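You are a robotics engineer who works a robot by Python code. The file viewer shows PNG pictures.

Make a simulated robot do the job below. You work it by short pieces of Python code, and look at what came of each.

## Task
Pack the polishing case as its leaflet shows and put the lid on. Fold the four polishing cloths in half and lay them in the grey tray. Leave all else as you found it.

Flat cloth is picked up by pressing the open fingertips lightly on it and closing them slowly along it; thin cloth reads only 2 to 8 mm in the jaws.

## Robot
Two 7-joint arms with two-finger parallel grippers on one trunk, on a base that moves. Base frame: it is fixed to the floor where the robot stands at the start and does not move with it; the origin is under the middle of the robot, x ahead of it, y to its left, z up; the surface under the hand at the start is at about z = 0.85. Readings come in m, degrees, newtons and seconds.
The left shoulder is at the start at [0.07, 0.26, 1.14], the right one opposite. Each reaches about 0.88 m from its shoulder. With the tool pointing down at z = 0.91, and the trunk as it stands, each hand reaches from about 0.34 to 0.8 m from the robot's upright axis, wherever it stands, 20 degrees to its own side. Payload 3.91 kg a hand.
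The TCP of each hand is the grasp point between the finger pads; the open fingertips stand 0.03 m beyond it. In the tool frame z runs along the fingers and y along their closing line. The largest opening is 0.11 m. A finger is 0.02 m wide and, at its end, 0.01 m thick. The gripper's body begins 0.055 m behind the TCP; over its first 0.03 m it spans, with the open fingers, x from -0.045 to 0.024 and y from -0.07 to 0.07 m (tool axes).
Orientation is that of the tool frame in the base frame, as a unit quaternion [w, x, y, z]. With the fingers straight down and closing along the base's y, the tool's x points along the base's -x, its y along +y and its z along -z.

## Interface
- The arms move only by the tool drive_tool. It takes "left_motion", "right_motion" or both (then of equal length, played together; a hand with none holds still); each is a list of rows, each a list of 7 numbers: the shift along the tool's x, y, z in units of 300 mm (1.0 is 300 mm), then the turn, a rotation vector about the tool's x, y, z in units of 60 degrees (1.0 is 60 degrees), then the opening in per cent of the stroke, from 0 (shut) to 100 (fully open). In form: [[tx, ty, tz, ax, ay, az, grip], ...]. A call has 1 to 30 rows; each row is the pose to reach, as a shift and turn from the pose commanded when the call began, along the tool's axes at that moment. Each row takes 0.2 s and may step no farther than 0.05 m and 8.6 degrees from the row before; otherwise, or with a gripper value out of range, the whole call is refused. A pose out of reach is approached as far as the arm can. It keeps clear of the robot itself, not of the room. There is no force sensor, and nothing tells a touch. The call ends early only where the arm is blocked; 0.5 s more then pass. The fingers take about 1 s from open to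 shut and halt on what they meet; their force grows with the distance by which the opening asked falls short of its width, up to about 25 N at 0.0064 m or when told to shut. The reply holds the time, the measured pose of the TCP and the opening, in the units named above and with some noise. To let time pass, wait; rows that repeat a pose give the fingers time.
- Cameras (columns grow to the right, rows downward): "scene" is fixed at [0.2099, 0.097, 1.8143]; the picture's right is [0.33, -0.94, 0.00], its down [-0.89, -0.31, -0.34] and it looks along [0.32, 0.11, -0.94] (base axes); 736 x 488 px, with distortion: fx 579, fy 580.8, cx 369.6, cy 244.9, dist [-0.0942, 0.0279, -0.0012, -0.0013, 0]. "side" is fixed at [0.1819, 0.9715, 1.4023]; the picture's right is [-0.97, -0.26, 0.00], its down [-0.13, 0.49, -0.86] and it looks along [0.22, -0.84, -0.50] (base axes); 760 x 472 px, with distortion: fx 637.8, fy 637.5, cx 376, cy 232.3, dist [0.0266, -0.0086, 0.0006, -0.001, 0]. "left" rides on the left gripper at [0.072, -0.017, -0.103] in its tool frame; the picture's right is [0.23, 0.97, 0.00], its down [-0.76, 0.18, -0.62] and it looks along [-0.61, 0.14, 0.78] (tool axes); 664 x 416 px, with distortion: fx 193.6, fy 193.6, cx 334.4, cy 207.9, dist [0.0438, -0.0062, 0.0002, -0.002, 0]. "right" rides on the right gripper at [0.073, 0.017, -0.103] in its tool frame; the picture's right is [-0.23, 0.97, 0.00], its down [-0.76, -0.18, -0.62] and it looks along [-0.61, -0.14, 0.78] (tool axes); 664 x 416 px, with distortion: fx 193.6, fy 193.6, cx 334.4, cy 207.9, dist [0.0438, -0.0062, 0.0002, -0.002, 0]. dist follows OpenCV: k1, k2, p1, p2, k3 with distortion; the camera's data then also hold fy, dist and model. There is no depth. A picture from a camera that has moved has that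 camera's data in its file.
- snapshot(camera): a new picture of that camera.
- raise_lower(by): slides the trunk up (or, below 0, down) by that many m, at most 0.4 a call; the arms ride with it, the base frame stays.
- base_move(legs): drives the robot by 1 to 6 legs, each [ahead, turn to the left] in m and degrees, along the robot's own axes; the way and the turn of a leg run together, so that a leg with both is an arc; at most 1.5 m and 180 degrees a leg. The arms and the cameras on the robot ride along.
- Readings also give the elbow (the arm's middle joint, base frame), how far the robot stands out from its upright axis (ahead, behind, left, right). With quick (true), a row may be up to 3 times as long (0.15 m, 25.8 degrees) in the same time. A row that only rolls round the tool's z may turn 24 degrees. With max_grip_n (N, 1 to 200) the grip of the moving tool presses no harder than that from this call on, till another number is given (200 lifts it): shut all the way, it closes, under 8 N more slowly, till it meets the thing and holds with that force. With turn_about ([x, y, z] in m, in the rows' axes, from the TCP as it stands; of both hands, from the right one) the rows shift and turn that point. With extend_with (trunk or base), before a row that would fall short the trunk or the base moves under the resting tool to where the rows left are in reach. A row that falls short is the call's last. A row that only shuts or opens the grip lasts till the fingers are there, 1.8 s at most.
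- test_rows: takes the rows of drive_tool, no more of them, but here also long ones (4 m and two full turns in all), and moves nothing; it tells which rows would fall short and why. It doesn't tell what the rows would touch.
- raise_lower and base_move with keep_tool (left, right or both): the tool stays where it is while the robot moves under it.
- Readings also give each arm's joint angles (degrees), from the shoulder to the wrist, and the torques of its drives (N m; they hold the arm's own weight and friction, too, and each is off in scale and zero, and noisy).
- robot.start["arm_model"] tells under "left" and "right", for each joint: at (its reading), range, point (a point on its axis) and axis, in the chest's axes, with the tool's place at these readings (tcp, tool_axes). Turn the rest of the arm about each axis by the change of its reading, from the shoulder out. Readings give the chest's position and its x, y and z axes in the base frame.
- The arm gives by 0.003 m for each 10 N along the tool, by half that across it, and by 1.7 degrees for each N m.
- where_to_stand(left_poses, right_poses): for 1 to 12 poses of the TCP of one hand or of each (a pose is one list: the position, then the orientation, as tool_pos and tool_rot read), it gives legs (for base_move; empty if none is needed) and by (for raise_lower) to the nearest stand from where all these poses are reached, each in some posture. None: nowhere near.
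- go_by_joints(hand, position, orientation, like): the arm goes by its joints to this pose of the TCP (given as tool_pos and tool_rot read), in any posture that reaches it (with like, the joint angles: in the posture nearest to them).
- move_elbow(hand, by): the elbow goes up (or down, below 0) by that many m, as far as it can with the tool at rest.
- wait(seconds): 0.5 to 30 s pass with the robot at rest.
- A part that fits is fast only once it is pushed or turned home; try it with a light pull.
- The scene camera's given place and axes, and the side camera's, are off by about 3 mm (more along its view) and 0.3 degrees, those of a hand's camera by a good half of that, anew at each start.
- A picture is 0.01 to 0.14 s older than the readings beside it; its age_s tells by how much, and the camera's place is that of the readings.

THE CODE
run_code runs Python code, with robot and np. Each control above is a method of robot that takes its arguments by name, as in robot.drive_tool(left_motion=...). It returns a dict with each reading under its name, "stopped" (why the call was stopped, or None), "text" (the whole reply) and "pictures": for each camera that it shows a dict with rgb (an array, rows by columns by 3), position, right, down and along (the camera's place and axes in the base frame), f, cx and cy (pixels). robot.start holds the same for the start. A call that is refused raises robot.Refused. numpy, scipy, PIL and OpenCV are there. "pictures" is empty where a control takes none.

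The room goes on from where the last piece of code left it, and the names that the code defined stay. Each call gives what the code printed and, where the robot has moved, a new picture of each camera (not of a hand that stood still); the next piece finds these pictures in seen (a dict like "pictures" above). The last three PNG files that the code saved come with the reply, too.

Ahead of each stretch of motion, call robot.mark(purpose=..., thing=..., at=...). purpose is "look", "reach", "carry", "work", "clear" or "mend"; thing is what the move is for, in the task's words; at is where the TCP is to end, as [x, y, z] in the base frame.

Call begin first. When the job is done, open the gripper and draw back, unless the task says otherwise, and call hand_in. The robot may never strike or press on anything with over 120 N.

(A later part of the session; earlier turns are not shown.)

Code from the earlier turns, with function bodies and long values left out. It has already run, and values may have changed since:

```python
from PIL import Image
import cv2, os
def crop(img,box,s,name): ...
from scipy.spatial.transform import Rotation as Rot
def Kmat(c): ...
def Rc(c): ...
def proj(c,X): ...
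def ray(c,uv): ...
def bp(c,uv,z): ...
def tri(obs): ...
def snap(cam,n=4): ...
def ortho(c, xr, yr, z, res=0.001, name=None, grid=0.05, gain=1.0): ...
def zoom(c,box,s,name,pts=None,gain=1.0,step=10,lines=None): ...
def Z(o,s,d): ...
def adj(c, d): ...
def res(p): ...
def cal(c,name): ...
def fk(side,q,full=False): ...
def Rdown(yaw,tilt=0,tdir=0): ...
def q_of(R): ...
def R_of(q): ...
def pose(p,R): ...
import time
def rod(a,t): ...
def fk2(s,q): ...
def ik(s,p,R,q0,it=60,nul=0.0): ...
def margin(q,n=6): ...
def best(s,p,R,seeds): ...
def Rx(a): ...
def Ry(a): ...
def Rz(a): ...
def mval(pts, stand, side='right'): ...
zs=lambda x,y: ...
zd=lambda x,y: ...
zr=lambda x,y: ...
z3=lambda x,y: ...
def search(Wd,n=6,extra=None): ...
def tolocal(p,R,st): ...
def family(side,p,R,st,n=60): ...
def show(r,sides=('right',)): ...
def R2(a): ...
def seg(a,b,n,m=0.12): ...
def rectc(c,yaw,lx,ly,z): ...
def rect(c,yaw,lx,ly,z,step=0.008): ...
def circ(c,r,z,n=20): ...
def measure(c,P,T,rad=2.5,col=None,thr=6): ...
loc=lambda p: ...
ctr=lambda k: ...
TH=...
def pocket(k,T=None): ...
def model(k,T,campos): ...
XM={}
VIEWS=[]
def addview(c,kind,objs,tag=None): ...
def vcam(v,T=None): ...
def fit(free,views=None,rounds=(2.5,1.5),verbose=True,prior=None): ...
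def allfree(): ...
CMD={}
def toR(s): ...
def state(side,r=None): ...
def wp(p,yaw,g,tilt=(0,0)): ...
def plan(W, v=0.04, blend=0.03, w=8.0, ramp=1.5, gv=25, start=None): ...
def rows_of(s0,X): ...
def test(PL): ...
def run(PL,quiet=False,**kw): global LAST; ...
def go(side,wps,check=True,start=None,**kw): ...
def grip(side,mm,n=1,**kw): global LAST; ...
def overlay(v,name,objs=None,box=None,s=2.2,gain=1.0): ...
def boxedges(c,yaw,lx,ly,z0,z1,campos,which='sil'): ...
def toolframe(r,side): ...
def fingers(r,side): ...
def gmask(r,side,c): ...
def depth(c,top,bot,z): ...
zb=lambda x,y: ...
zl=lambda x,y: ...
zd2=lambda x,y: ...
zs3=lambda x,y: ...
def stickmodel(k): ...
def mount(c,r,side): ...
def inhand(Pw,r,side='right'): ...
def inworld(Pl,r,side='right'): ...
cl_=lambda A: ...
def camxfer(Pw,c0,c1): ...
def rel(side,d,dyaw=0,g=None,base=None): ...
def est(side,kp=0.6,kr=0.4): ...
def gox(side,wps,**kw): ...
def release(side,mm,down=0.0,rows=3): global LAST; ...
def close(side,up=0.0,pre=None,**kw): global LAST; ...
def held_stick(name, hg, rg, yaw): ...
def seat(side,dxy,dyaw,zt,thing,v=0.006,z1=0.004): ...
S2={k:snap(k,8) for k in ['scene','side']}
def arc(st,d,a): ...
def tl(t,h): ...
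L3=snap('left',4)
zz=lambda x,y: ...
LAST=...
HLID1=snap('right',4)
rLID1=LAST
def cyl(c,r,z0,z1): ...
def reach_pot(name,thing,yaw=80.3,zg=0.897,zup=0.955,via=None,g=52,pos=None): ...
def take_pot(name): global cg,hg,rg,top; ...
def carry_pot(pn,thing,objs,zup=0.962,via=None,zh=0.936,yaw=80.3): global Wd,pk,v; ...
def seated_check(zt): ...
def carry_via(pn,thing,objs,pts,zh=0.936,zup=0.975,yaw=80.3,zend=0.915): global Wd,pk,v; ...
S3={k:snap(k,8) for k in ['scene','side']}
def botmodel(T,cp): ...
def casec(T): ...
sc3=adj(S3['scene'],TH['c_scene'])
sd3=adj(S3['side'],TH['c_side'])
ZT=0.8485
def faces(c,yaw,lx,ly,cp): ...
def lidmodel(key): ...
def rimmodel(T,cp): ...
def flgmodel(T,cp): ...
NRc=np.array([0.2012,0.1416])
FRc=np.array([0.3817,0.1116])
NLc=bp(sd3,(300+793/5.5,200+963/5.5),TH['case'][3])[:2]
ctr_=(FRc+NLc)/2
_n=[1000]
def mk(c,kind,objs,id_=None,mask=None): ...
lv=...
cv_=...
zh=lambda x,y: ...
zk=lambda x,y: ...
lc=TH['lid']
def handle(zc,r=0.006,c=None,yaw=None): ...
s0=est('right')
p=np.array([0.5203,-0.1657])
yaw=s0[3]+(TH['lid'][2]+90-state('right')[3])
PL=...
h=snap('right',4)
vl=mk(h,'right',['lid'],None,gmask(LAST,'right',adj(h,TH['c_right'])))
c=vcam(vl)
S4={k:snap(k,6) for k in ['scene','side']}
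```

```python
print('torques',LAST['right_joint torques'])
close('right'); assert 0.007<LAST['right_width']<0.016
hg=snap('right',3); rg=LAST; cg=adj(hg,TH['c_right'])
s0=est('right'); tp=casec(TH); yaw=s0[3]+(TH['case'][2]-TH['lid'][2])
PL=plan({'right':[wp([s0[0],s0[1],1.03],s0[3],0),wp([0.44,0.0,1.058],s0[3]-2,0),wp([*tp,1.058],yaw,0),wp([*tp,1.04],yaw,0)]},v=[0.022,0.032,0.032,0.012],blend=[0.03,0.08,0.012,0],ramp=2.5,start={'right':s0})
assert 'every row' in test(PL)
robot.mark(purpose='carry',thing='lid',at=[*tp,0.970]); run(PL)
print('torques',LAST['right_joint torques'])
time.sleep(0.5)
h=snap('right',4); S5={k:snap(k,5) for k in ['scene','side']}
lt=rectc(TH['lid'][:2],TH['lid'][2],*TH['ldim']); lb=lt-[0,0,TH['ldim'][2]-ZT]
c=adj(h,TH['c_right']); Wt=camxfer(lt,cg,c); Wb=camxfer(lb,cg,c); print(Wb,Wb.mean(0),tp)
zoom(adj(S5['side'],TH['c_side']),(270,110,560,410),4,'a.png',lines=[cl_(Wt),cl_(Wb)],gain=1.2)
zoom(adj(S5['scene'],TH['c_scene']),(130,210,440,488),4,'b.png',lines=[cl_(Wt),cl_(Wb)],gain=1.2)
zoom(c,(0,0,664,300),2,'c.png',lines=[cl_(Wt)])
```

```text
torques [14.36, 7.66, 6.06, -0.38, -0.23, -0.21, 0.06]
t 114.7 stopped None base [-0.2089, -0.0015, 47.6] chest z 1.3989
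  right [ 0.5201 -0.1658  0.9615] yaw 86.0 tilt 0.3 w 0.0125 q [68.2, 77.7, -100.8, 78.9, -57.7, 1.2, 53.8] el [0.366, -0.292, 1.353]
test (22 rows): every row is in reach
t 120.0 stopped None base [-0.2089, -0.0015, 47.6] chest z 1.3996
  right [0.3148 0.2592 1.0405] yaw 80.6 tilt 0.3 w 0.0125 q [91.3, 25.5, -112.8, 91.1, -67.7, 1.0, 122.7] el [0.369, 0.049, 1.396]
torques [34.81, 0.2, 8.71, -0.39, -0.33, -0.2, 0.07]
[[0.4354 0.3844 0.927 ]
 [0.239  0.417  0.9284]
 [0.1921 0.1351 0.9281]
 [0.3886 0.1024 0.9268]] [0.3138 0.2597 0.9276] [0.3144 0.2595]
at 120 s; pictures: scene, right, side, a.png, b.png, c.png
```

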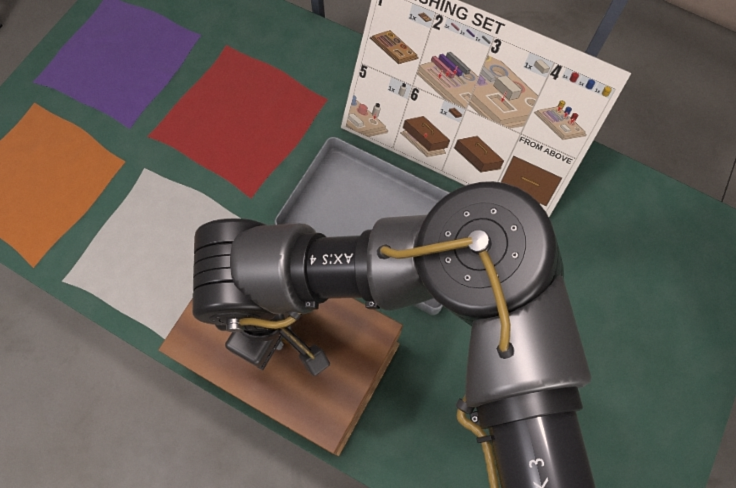

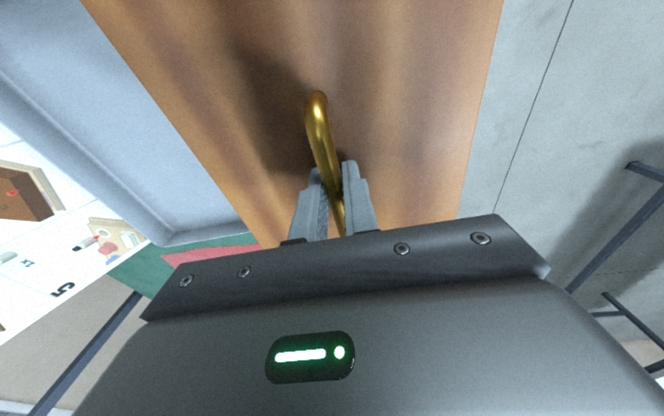

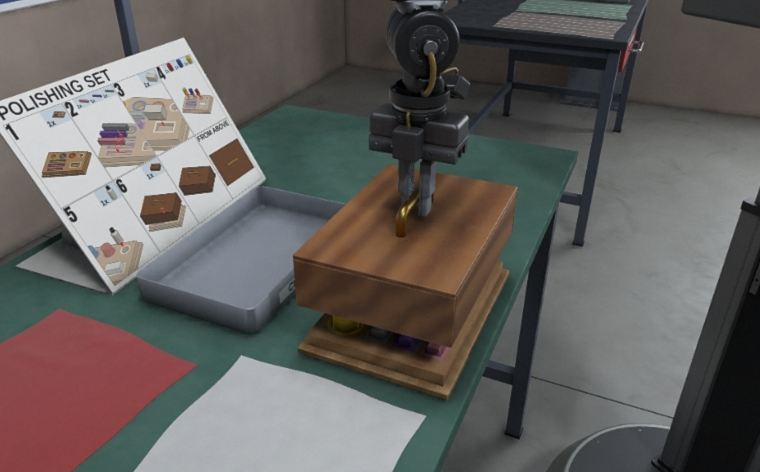

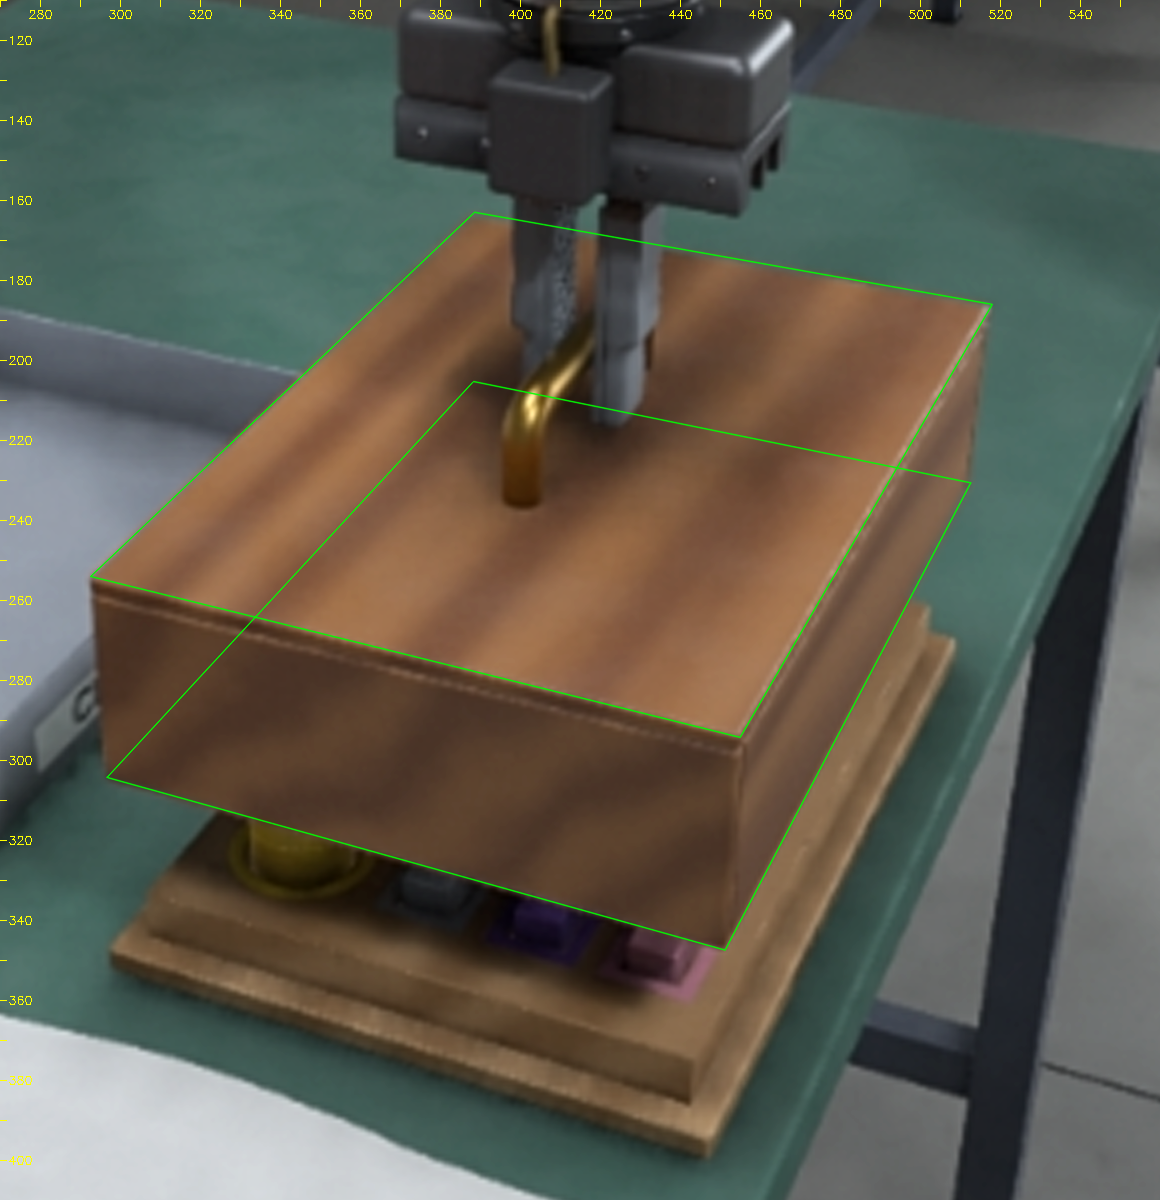

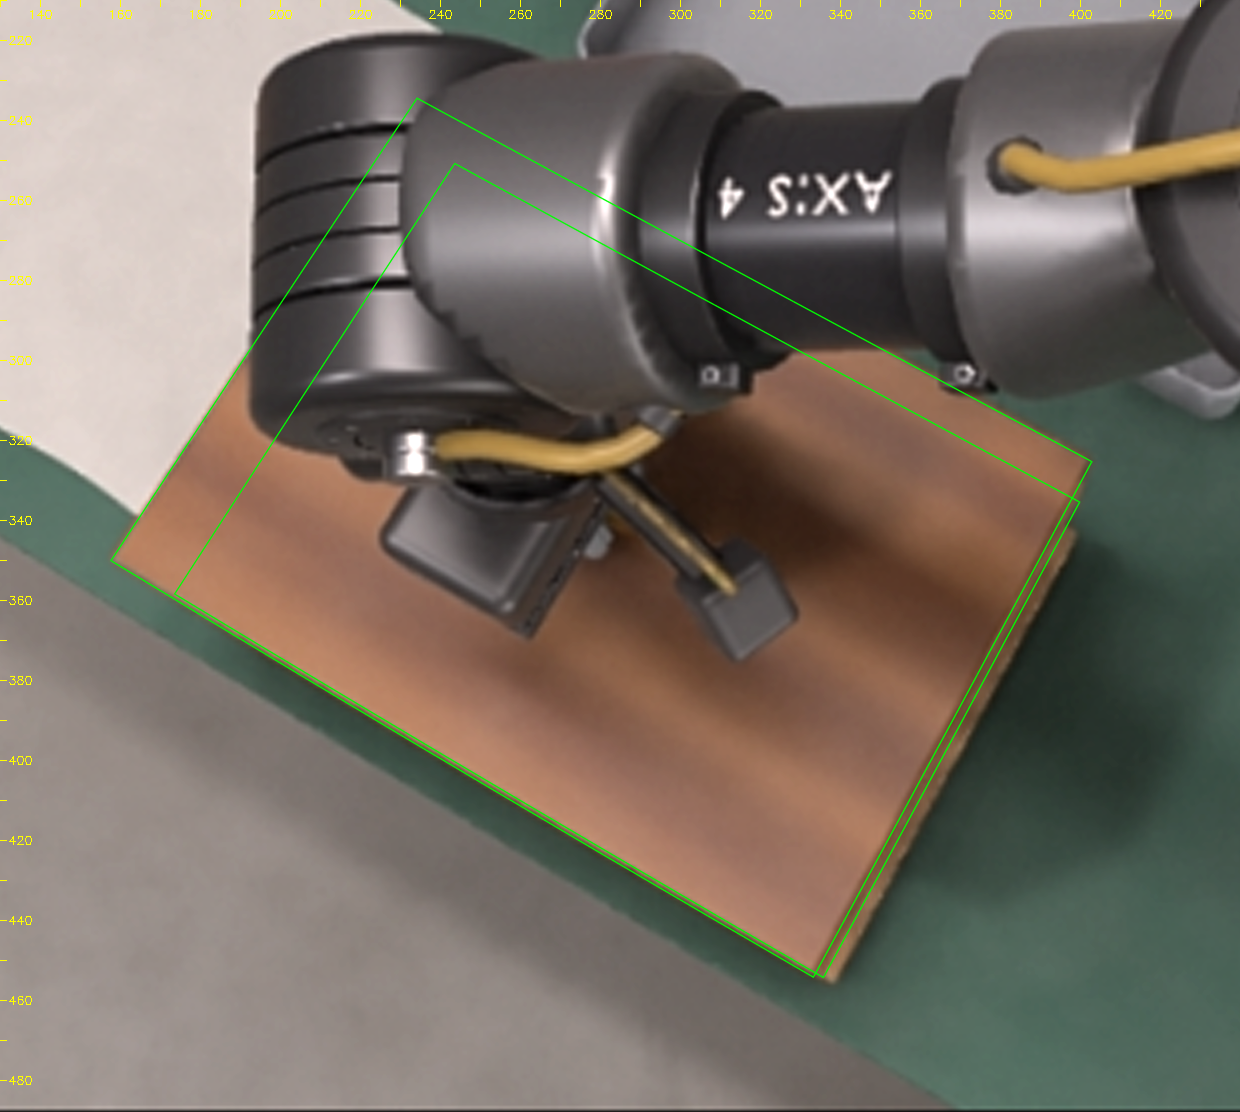

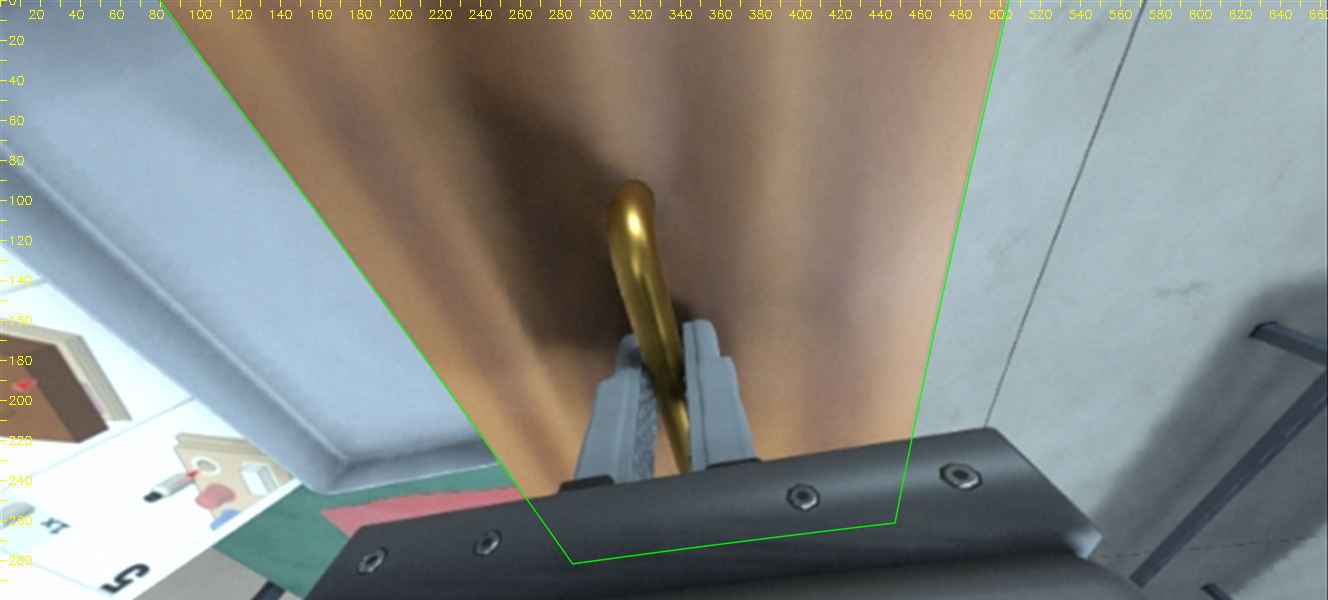

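```python
def lid6(p):
    d=TH['ldim']; R=Rot.from_rotvec(np.radians([p[4],p[5],0]))*Rot.from_euler('z',p[3],degrees=True)
    B=rectc([0,0],0,d[0],d[1],0); return R.apply(B+[0,0,d[2]-ZT])+p[:3],R.apply(B)+p[:3]
def lid6model(kind):
    def f(T,cp):
        Tp,B=lid6(T['L6']); o=[]
        if kind=='side': o=[seg(Tp[3],Tp[0],16,.08),seg(Tp[2],Tp[3],16,.08),seg(B[0],B[1],16,.08),seg(Tp[0],B[0],6,.2),seg(Tp[2],B[2],6,.2),seg(Tp[0],Tp[1],16,.08)]
        if kind=='scene': o=[seg(Tp[1],Tp[2],16,.05),seg(Tp[1],Tp[1]+(Tp[0]-Tp[1])*0.4,8,.2),seg(Tp[3],Tp[3]+(Tp[0]-Tp[3])*0.12,6,.15),seg(Tp[2],Tp[3],16,.08)]
        if kind=='right': o=[seg(Tp[1],Tp[2],24,.05),seg(Tp[3],Tp[0],24,.05)]
        return np.vstack([a for a,b in o]),np.vstack([b for a,b in o])
    return f
for k in ['side','scene','right']: XM['L6'+k]=lid6model(k)
def fitlid(S,h,init):
    TH['L6']=np.array(init)
    vs=[mk(S['side'],'side',['L6side']),mk(S['scene'],'scene',['L6scene']),mk(h,'right',['L6right'],None,gmask(LAST,'right',adj(h,TH['c_right'])))]
    fit(['L6',vs[2]['id']],views=vs,rounds=(2,1.5)); return vs
d=Wb[0]-Wb[1]+Wb[3]-Wb[2]
vs=fitlid(S5,h,[*Wb.mean(0),np.degrees(np.arctan2(d[1],d[0])),0,0.4])
print(lid6(TH['L6'])[1],tp,TH['case'][2])
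```

```text
v1007 side L6side:72/0.11
v1008 scene L6scene:43/0.21
v1009 right L6right:28/0.07
L6 [ 0.3142  0.2608  0.9273 -9.3743  0.1897  0.604 ] sd [0.0001 0.0002 0.0001 0.0495]
v1009 [-0.1 -0.1  0.2] [ 0.01 -0.01  0.  ]
[[0.4357 0.3856 0.9264]
 [0.2392 0.418  0.9286]
 [0.1927 0.136  0.9281]
 [0.3892 0.1036 0.926 ]] [0.3144 0.2595] -9.687209448394702
at 120 s; pictures: none, as the robot has not moved
```

```python
s0=est('right'); a=rel('right',[-0.0005,-0.0011,-0.015],-0.3,base=s0); a[5]-=0.4; b_=a.copy(); b_[2]=s0[2]-0.0425
robot.mark(purpose='carry',thing='lid',at=[*tp,0.970])
go('right',[a,b_],start=s0,v=0.012,blend=0.003)
h=snap('right',4); S5={k:snap(k,5) for k in ['scene','side']}
vs=fitlid(S5,h,[0.3144,0.2595,0.885,-9.68,0.1,0.2]); print(lid6(TH['L6'])[1],'torques',LAST['right_joint torques'])
Wt,Wb=lid6(TH['L6'])
zoom(adj(S5['side'],TH['c_side']),(270,150,560,410),4,'a.png',lines=[cl_(Wt),cl_(Wb)],gain=1.2)
```

```text
t 121.5 stopped None base [-0.2089, -0.0015, 47.6] chest z 1.3996
  right [0.3144 0.2584 0.9985] yaw 80.1 tilt 0.3 w 0.0125 q [86.7, 24.5, -113.7, 87.6, -64.8, -2.3, 120.9] el [0.365, 0.053, 1.366]
v1010 side L6side:74/0.22
v1011 scene L6scene:39/0.16
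v1012 right L6right:26/0.21
L6 [ 0.3147  0.2601  0.8856 -9.8433  0.3726  0.1364] sd [0.0001 0.0002 0.0001 0.0523]
v1012 [-0. -0.  0.] [ 0. -0.  0.]
[[0.4372 0.3838 0.8861]
 [0.241  0.4179 0.8868]
 [0.1922 0.1363 0.8851]
 [0.3884 0.1022 0.8844]] torques [34.97, 1.08, 8.46, 0.1, -0.22, -0.19, 0.1]
at 122 s; pictures: scene, right, side, a.png
```

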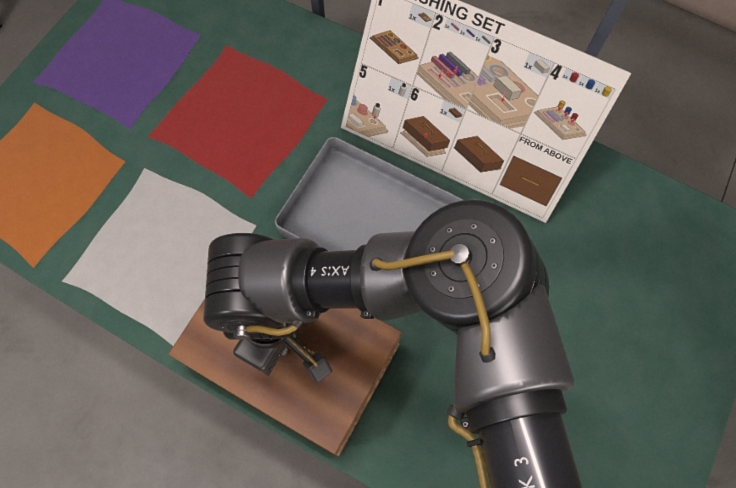

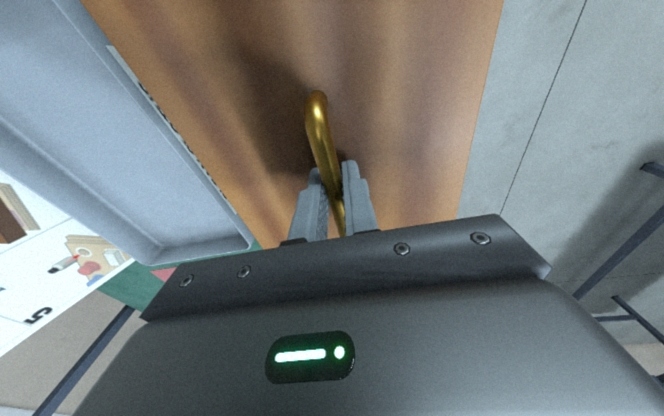

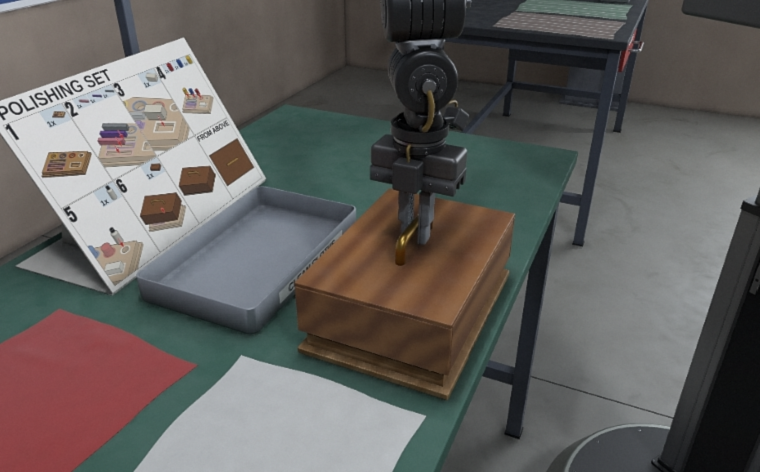

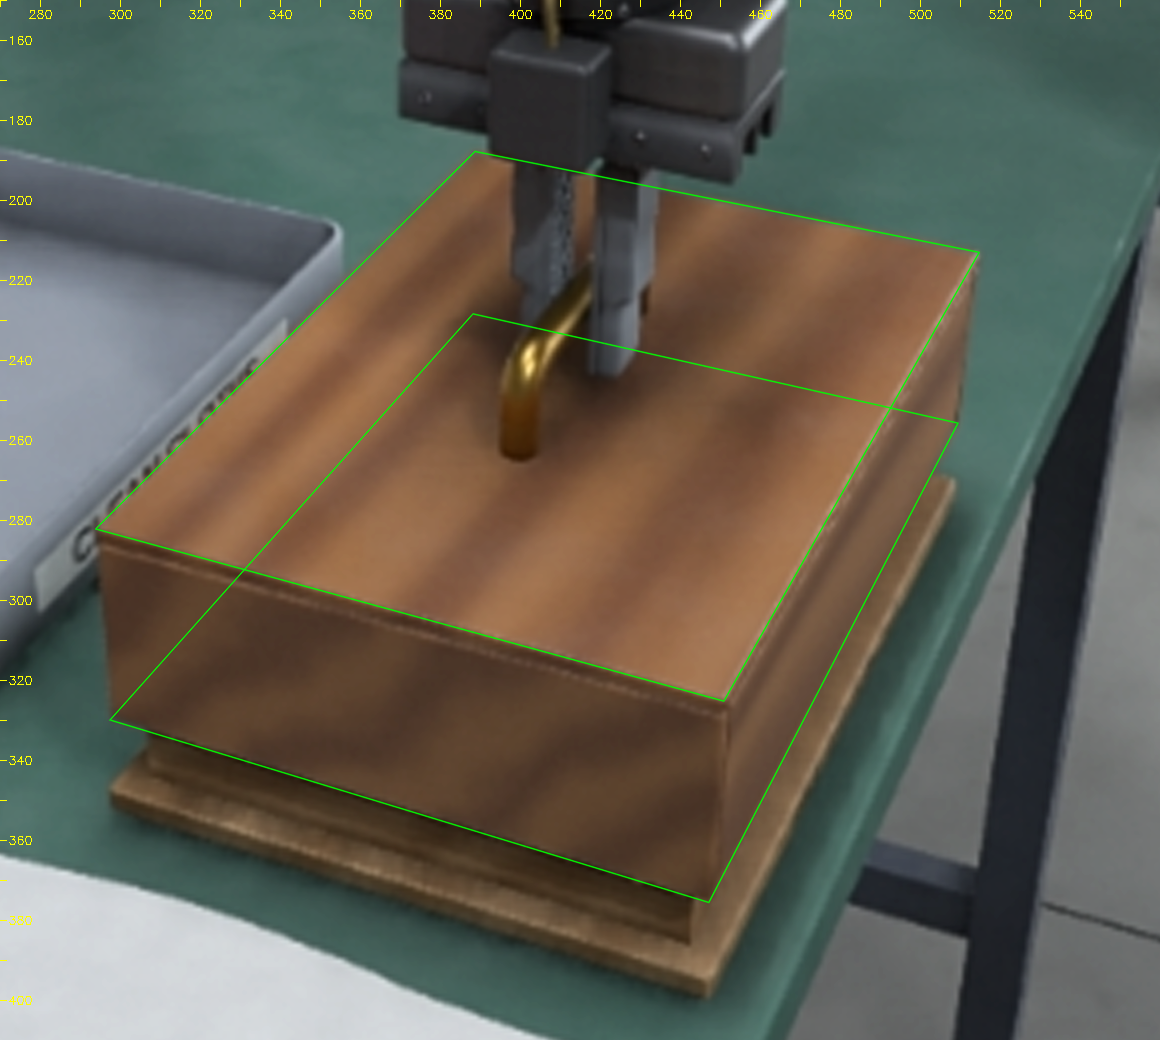

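```python
seat('right',np.array([-0.0001,-0.0003]),0.05,0.9675,'lid',v=0.006,z1=0.003)
h=snap('right',4); S5={k:snap(k,5) for k in ['scene','side']}
vs=fitlid(S5,h,[0.3144,0.2595,0.858,-9.68,0,0]); print(lid6(TH['L6'])[1])
Wt,Wb=lid6(TH['L6'])
zoom(adj(S5['side'],TH['c_side']),(270,170,560,410),4.5,'a.png',gain=1.4)
```

```text
t 123.1 stopped None base [-0.2089, -0.0015, 47.6] chest z 1.3998
  right [0.3147 0.2579 0.9737] yaw 80.1 tilt 0.3 w 0.0125 q [83.7, 23.7, -114.2, 84.4, -62.9, -3.5, 118.8] el [0.361, 0.056, 1.348]
torques [24.75, -0.44, 5.37, 0.54, 0.3, 0.14, 0.09]
v1013 side L6side:72/0.16
v1014 scene L6scene:42/0.27
v1015 right L6right:27/0.06
L6 [ 0.3147  0.2598  0.8612 -9.8781  0.0821 -0.0553] sd [0.0001 0.0002 0.0001 0.0527]
v1015 [ 0.4  0.2 -0.4] [-0.01  0.04  0.  ]
[[0.4373 0.3835 0.8615]
 [0.2411 0.4177 0.8614]
 [0.192  0.1361 0.8609]
 [0.3882 0.1019 0.8611]]
at 123 s; pictures: scene, right, side, a.png
```

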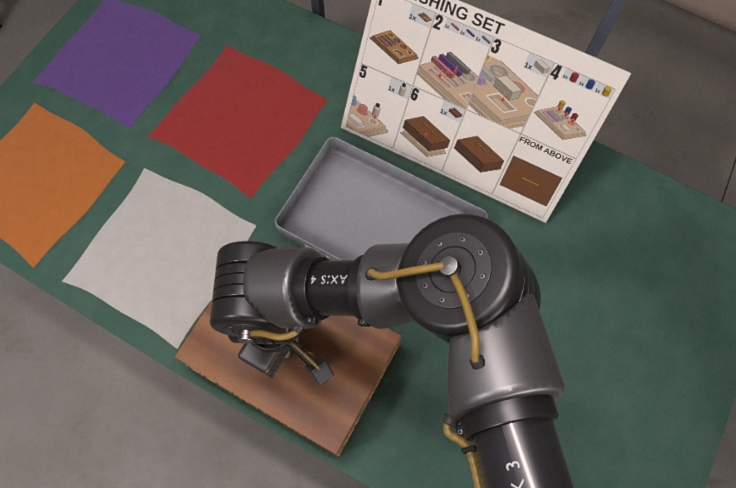

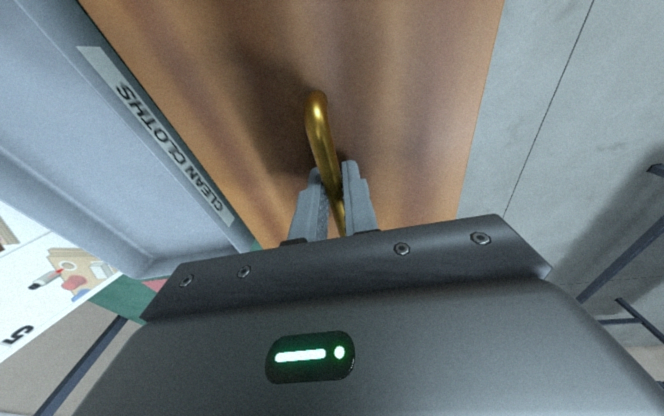

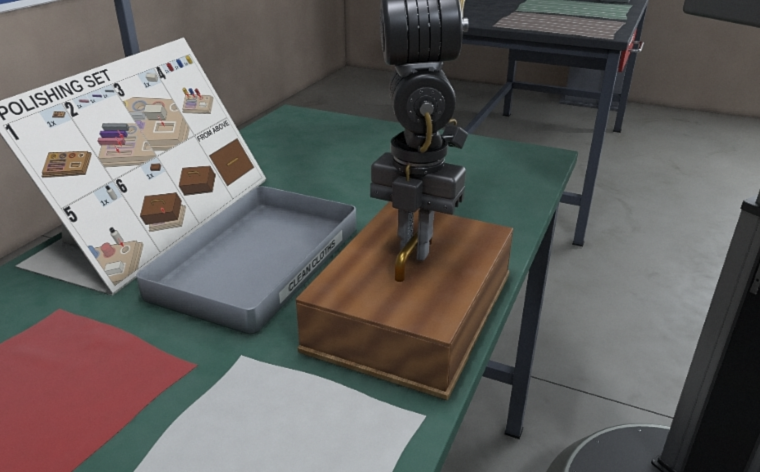

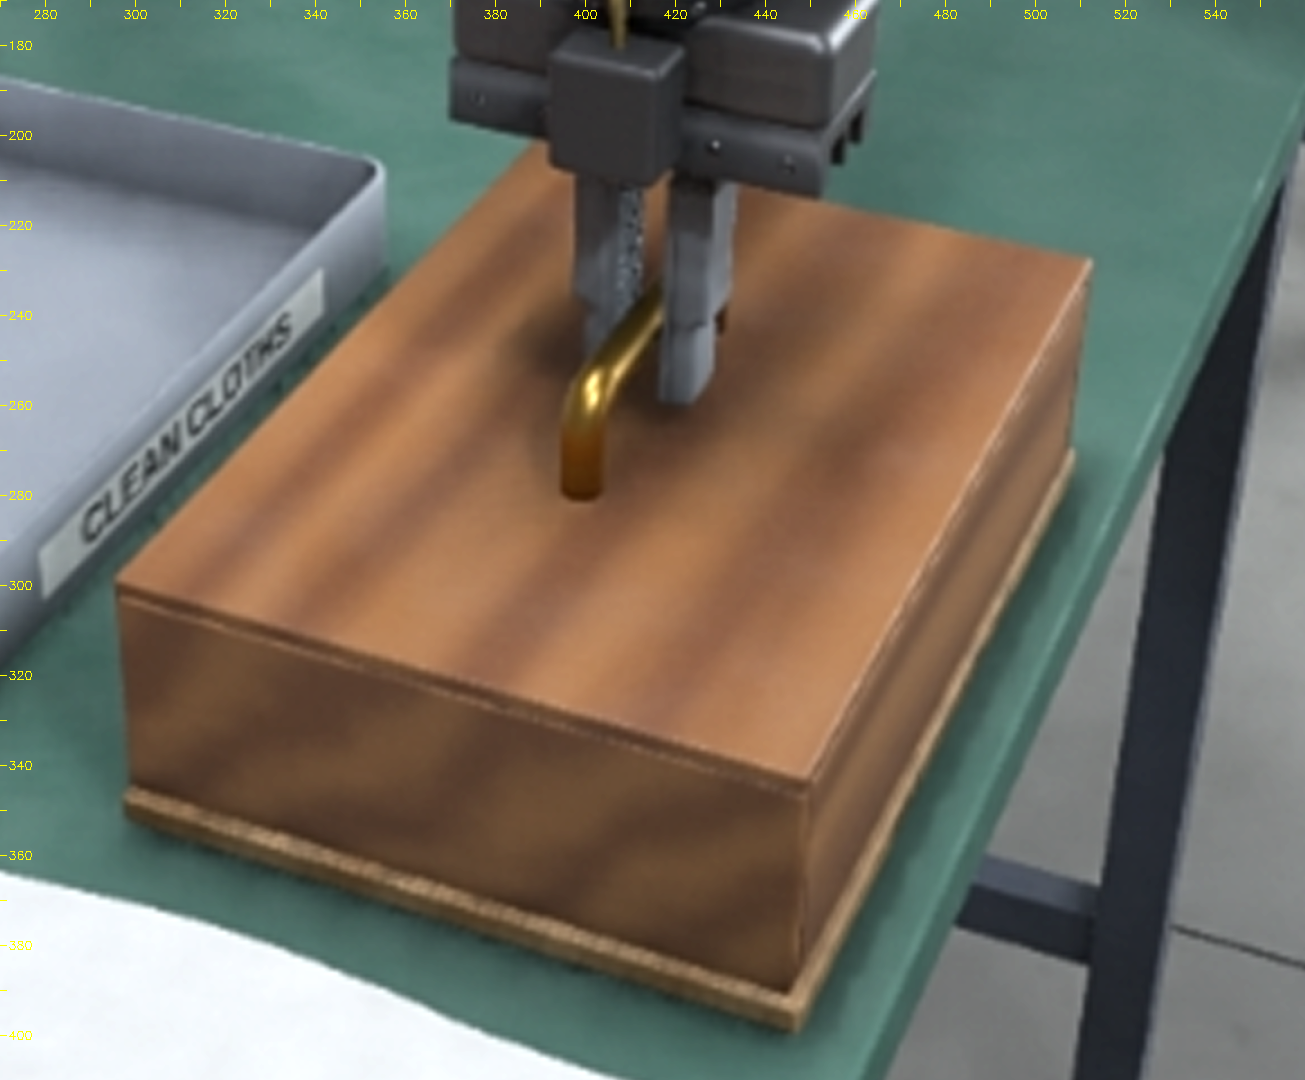

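```python
sd4=adj(S4['side'],TH['c_side']); sd5=adj(S5['side'],TH['c_side'])
rimT=rectc(casec(TH),TH['case'][2],*TH['rim'][2:4],TH['case'][3])
a=zoom(sd4,(425,360,465,410),16,None,gain=1.6,step=5); b=zoom(sd5,(425,360,465,410),16,None,gain=1.6,step=5)
Image.fromarray(np.hstack([a,b])).save('a.png')
a=zoom(sd4,(290,320,330,365),16,None,gain=1.6,step=5); b=zoom(sd5,(290,320,330,365),16,None,gain=1.6,step=5)
Image.fromarray(np.hstack([a,b])).save('b.png')
# profile down the rim's left face
def prof(c,P0,P1,zs,name):
    out=[]
    for z in zs:
        P=np.linspace(P0,P1,60); P[:,2]=z; u=proj(c,P).astype(np.float32)
        out.append(cv2.remap(c['rgb'],u[None,:,0],u[None,:,1],cv2.INTER_CUBIC)[0].astype(float).mean(0))
    print(name,[(round(z,4),int(o[0])) for z,o in zip(zs,out)])
zs_=[float(z) for z in np.arange(0.882,0.835,-0.001)]
prof(sd4,rimT[0]*.8+rimT[1]*.2,rimT[0]*.2+rimT[1]*.8,zs_,'rim face')
prof(sd5,Wb[0]*.8+Wb[1]*.2,Wb[0]*.2+Wb[1]*.8,zs_[10:],'lid face')
prof(sd4,Wb[0]*.8+Wb[1]*.2,Wb[0]*.2+Wb[1]*.8,zs_[10:],'lid face, before')
zoom(vcam(VIEWS[9]),(440,0,664,230),5,'c.png',lines=[cl_(rimT),cl_(rimT*[1,1,0]+[0,0,0.8612]),cl_(rectc(casec(TH),TH['case'][2],*TH['flg']))])
```

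```text
rim face [(0.882, 157), (0.881, 157), (0.88, 158), (0.879, 155), (0.878, 139), (0.877, 110), (0.876, 88), (0.875, 80), (0.874, 80), (0.873, 81), (0.872, 81), (0.871, 81), (0.87, 80), (0.869, 80), (0.868, 79), (0.867, 79), (0.866, 78), (0.865, 76), (0.864, 72), (0.863, 67), (0.862, 64), (0.861, 68), (0.86, 85), (0.859, 106), (0.858, 119), (0.857, 123), (0.856, 125), (0.855, 128), (0.854, 130), (0.853, 132), (0.852, 135), (0.851, 137), (0.85, 133), (0.849, 119), (0.848, 95), (0.847, 73), (0.846, 62), (0.845, 59), (0.844, 58), (0.843, 57), (0.842, 52), (0.841, 43), (0.84, 35), (0.839, 31), (0.838, 32), (0.837, 37), (0.836, 44), (0.835, 49)]
lid face [(0.872, 63), (0.871, 63), (0.87, 62), (0.869, 61), (0.868, 60), (0.867, 58), (0.866, 56), (0.865, 54), (0.864, 52), (0.863, 58), (0.862, 74), (0.861, 92), (0.86, 102), (0.859, 105), (0.858, 107), (0.857, 100), (0.856, 83), (0.855, 67), (0.854, 59), (0.853, 57), (0.852, 57), (0.851, 54), (0.85, 47), (0.849, 39), (0.848, 34), (0.847, 33), (0.846, 34), (0.845, 36), (0.844, 38), (0.843, 40), (0.842, 42), (0.841, 44), (0.84, 45), (0.839, 47), (0.838, 48), (0.837, 49), (0.836, 50), (0.835, 50)]
lid face, before [(0.872, 72), (0.871, 67), (0.87, 64), (0.869, 69), (0.868, 86), (0.867, 107), (0.866, 119), (0.865, 123), (0.864, 126), (0.863, 129), (0.862, 131), (0.861, 133), (0.86, 136), (0.859, 137), (0.858, 132), (0.857, 115), (0.856, 90), (0.855, 69), (0.854, 61), (0.853, 59), (0.852, 58), (0.851, 56), (0.85, 49), (0.849, 40), (0.848, 33), (0.847, 31), (0.846, 34), (0.845, 40), (0.844, 46), (0.843, 50), (0.842, 53), (0.841, 55), (0.84, 56), (0.839, 57), (0.838, 58), (0.837, 59), (0.836, 59), (0.835, 60)]
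at 123 s; pictures: a.png, b.png, c.png
```

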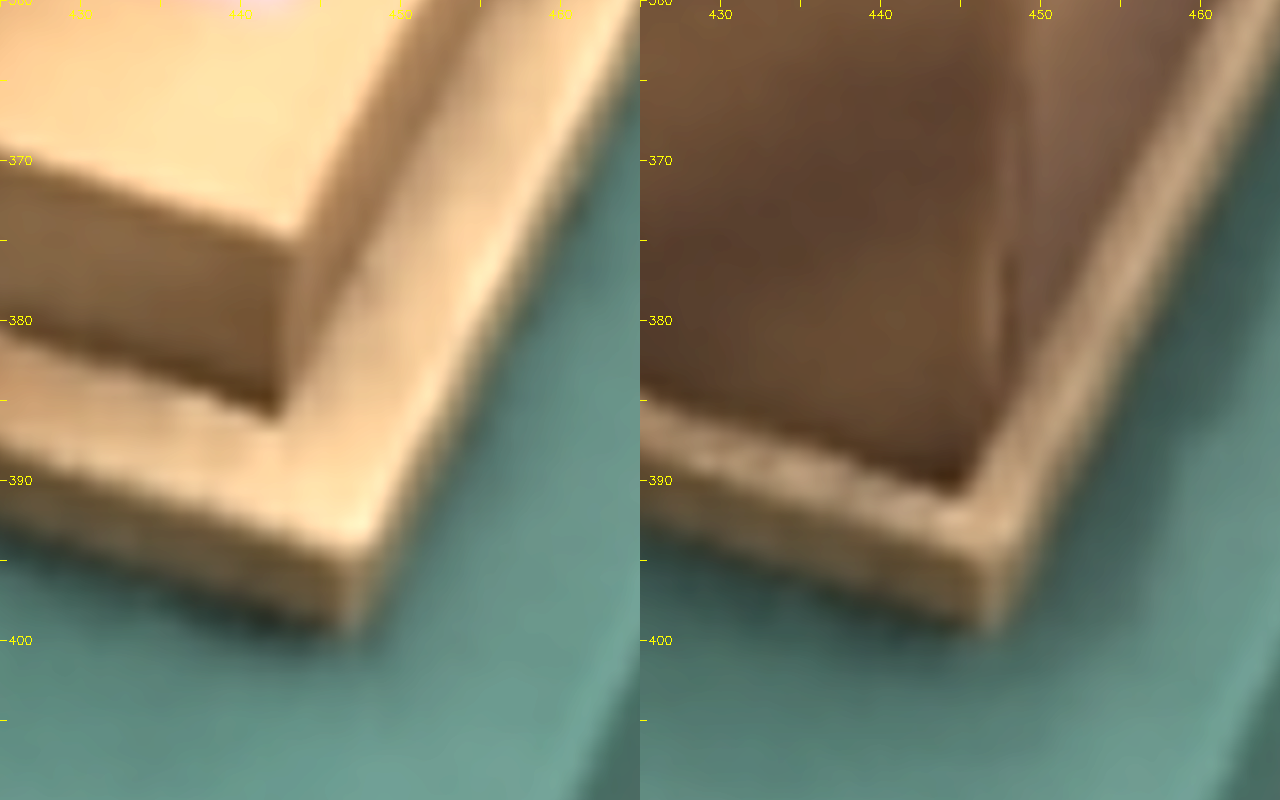

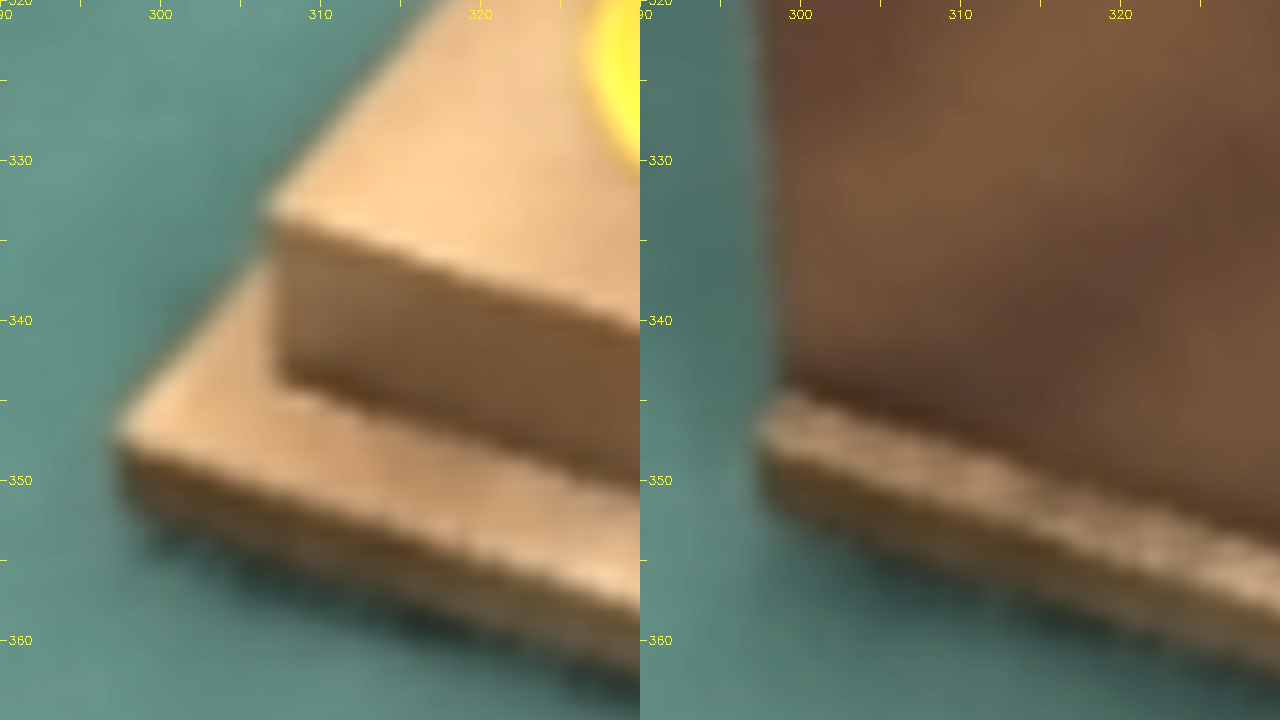

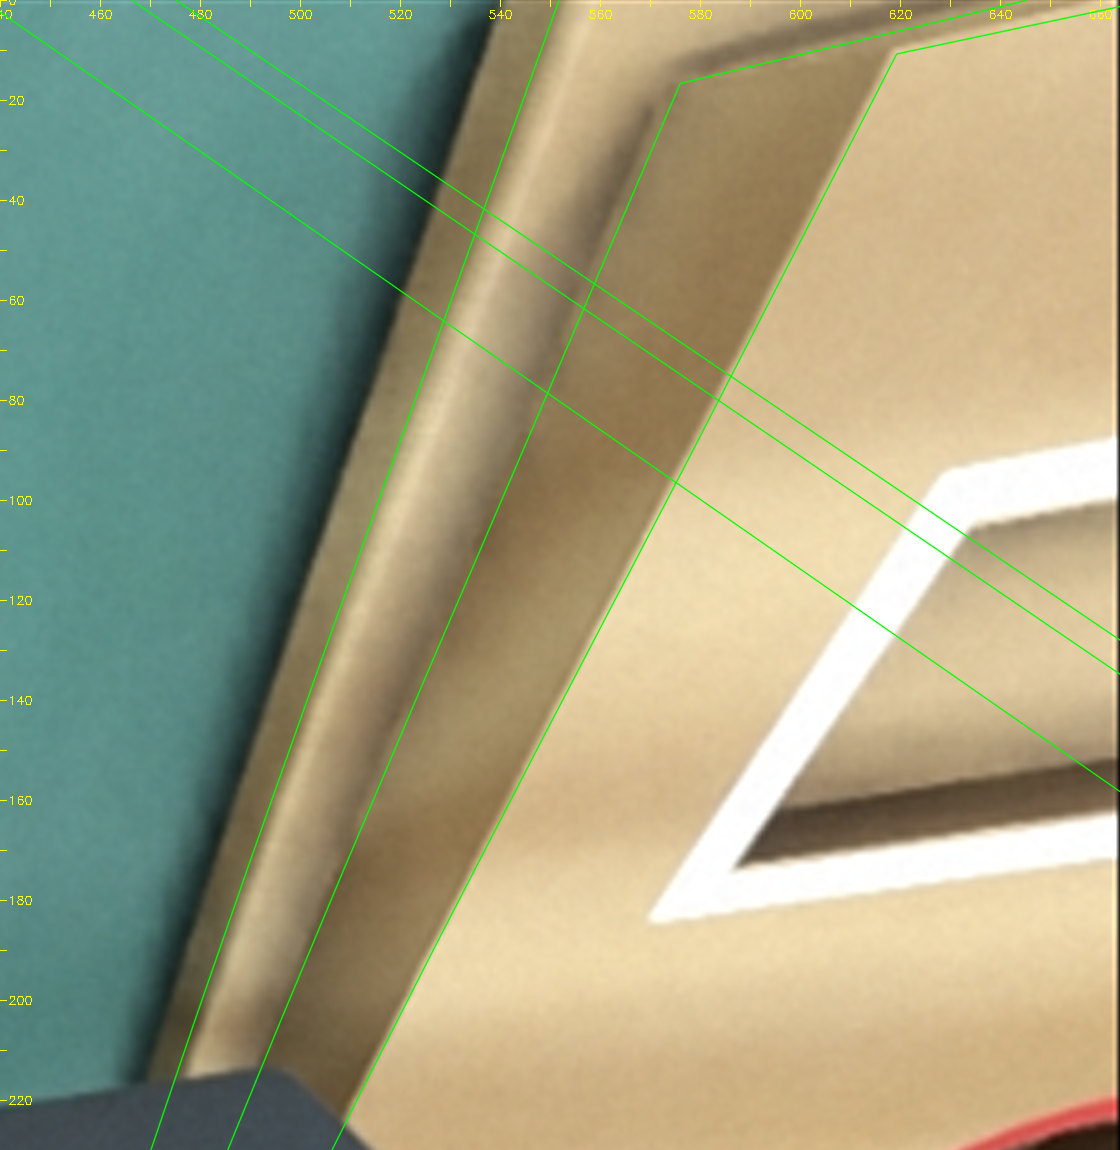

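```python
def hit_plane(c,uv,P0,n):
    d=ray(c,uv); t=((P0-c['position'])@n)/(d@n); return c['position']+d*t[:,None]
c=vcam(VIEWS[9]); n=np.r_[R2(TH['case'][2])@[0,-1],0]; P0=rimT[2]
def prof2(c,P0,n,tang,offs,zs):
    out=[]
    for o,z in zip(offs,zs):
        P=P0+np.outer(np.linspace(0.03,0.12,60),tang)+n*o; P[:,2]=z; u=proj(c,P).astype(np.float32)
        out.append(cv2.remap(c['rgb'],u[None,:,0],u[None,:,1],cv2.INTER_CUBIC)[0].astype(float).mean(0)[0])
    return np.round(out).astype(int)
tang=np.r_[R2(TH['case'][2])@[1,0],0]
zs_=np.arange(0.882,0.825,-0.001); print(list(zip(np.round(zs_,3).tolist(),prof2(c,P0,n,tang,0*zs_,zs_).tolist())))
print('cam',(c['position']-P0)@n,c['position'][2])
```

```text
[(0.882, 207), (0.881, 207), (0.88, 207), (0.879, 209), (0.878, 185), (0.877, 133), (0.876, 135), (0.875, 135), (0.874, 135), (0.873, 134), (0.872, 134), (0.871, 133), (0.87, 132), (0.869, 131), (0.868, 129), (0.867, 127), (0.866, 125), (0.865, 123), (0.864, 121), (0.863, 118), (0.862, 116), (0.861, 114), (0.86, 117), (0.859, 122), (0.858, 128), (0.857, 137), (0.856, 146), (0.855, 155), (0.854, 163), (0.853, 170), (0.852, 176), (0.851, 182), (0.85, 189), (0.849, 199), (0.848, 202), (0.847, 189), (0.846, 163), (0.845, 136), (0.844, 122), (0.843, 118), (0.842, 116), (0.841, 115), (0.84, 115), (0.839, 114), (0.838, 100), (0.837, 62), (0.836, 34), (0.835, 32), (0.834, 37), (0.833, 44), (0.832, 51), (0.831, 56), (0.83, 61), (0.829, 66), (0.828, 70), (0.827, 75), (0.826, 79), (0.825, 82)]
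cam 0.10575168661123188 0.9839446423828861
at 123 s; pictures: none, as the robot has not moved
```

```python
s0=CMD['right'].copy()
robot.mark(purpose='work',thing='lid',at=[float(s0[0]),float(s0[1]),0.973])
LAST=robot.drive_tool(right_motion=[[0,0,d/0.3,0,0,0,0] for d in (0.003,0.006)]); CMD['right'][2]-=0.006; show(LAST); print(LAST['right_joint torques'])
h=snap('right',4); S6={k:snap(k,5) for k in ['scene','side']}
vs=fitlid(S6,h,[0.3147,0.2598,0.8610,-9.8,0,0])
sd6=adj(S6['side'],TH['c_side'])
prof(sd6,Wb[0]*.8+Wb[1]*.2,Wb[0]*.2+Wb[1]*.8,[float(z) for z in np.arange(0.866,0.852,-0.001)],'lid face')
```

```text
t 123.8 stopped None base [-0.2089, -0.0015, 47.6] chest z 1.3997
  right [0.3146 0.2582 0.9712] yaw 80.1 tilt 0.6 w 0.0125 q [83.4, 23.7, -114.2, 84.1, -62.5, -3.9, 118.5] el [0.361, 0.056, 1.346]
[21.3, -0.49, 3.59, 0.29, 0.68, -0.12, 0.13]
v1016 side L6side:70/0.22
v1017 scene L6scene:39/0.29
v1018 right L6right:28/0.06
L6 [ 0.3146  0.2599  0.8611 -9.8738  0.1316 -0.0136] sd [0.0001 0.0002 0.0001 0.0545]
v1018 [ 0.4  0.2 -0.3] [-0.01  0.05 -0.01]
lid face [(0.866, 54), (0.865, 51), (0.864, 50), (0.863, 56), (0.862, 73), (0.861, 92), (0.86, 103), (0.859, 106), (0.858, 107), (0.857, 100), (0.856, 84), (0.855, 67), (0.854, 59), (0.853, 57), (0.852, 57)]
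at 124 s; pictures: scene, side
```

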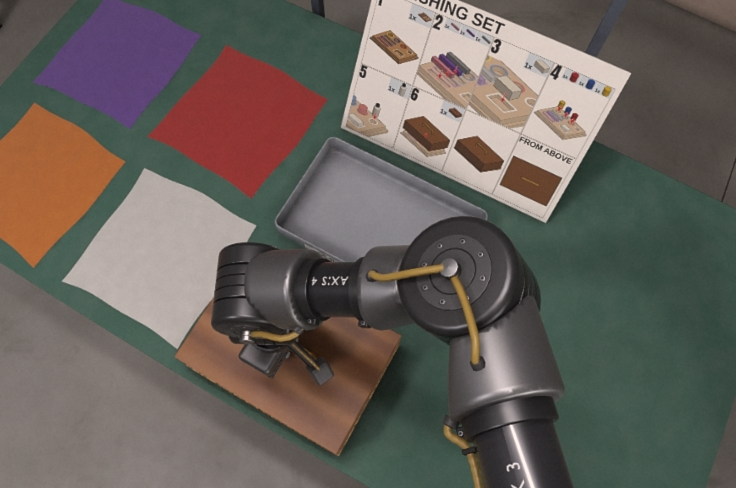

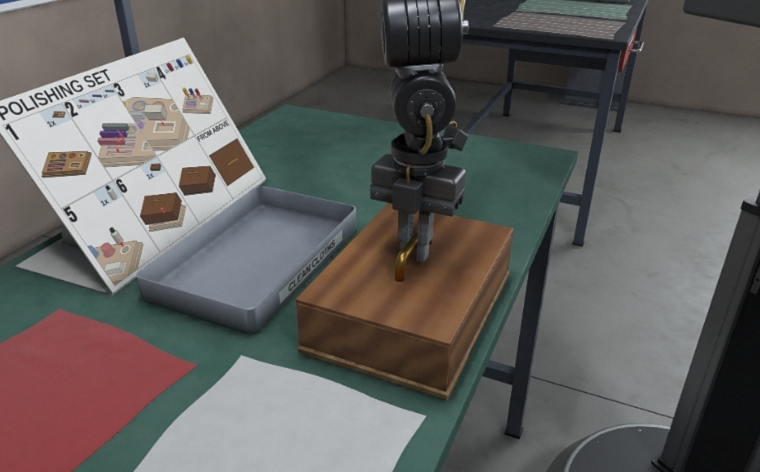

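```python
sc2=adj(S2['scene'],TH['c_scene']); l3=adj(L3,TH['c_left']); l0=vcam(VIEWS[3])
ortho(sc2,(0.2,0.98),(0.3,1.1),0.851,0.0007,'a.png',grid=0.05,gain=1.2)
a=ortho(l3,(0.2,0.98),(0.3,1.1),0.851,0.001,None,grid=0.05); b=ortho(l0,(0.2,0.98),(0.3,1.1),0.851,0.001,None,grid=0.05)
Image.fromarray(np.hstack([a,b])).save('b.png')
zoom(l0,(260,0,540,250),5,'c.png')
print('leg',bp(l3,(348,124),0.0),'table corner',bp(l3,(379,201),0.849))
```

```text
leg [0.3536 1.0279 0.    ] table corner [0.3338 1.0791 0.849 ]
at 124 s; pictures: a.png, b.png, c.png
```

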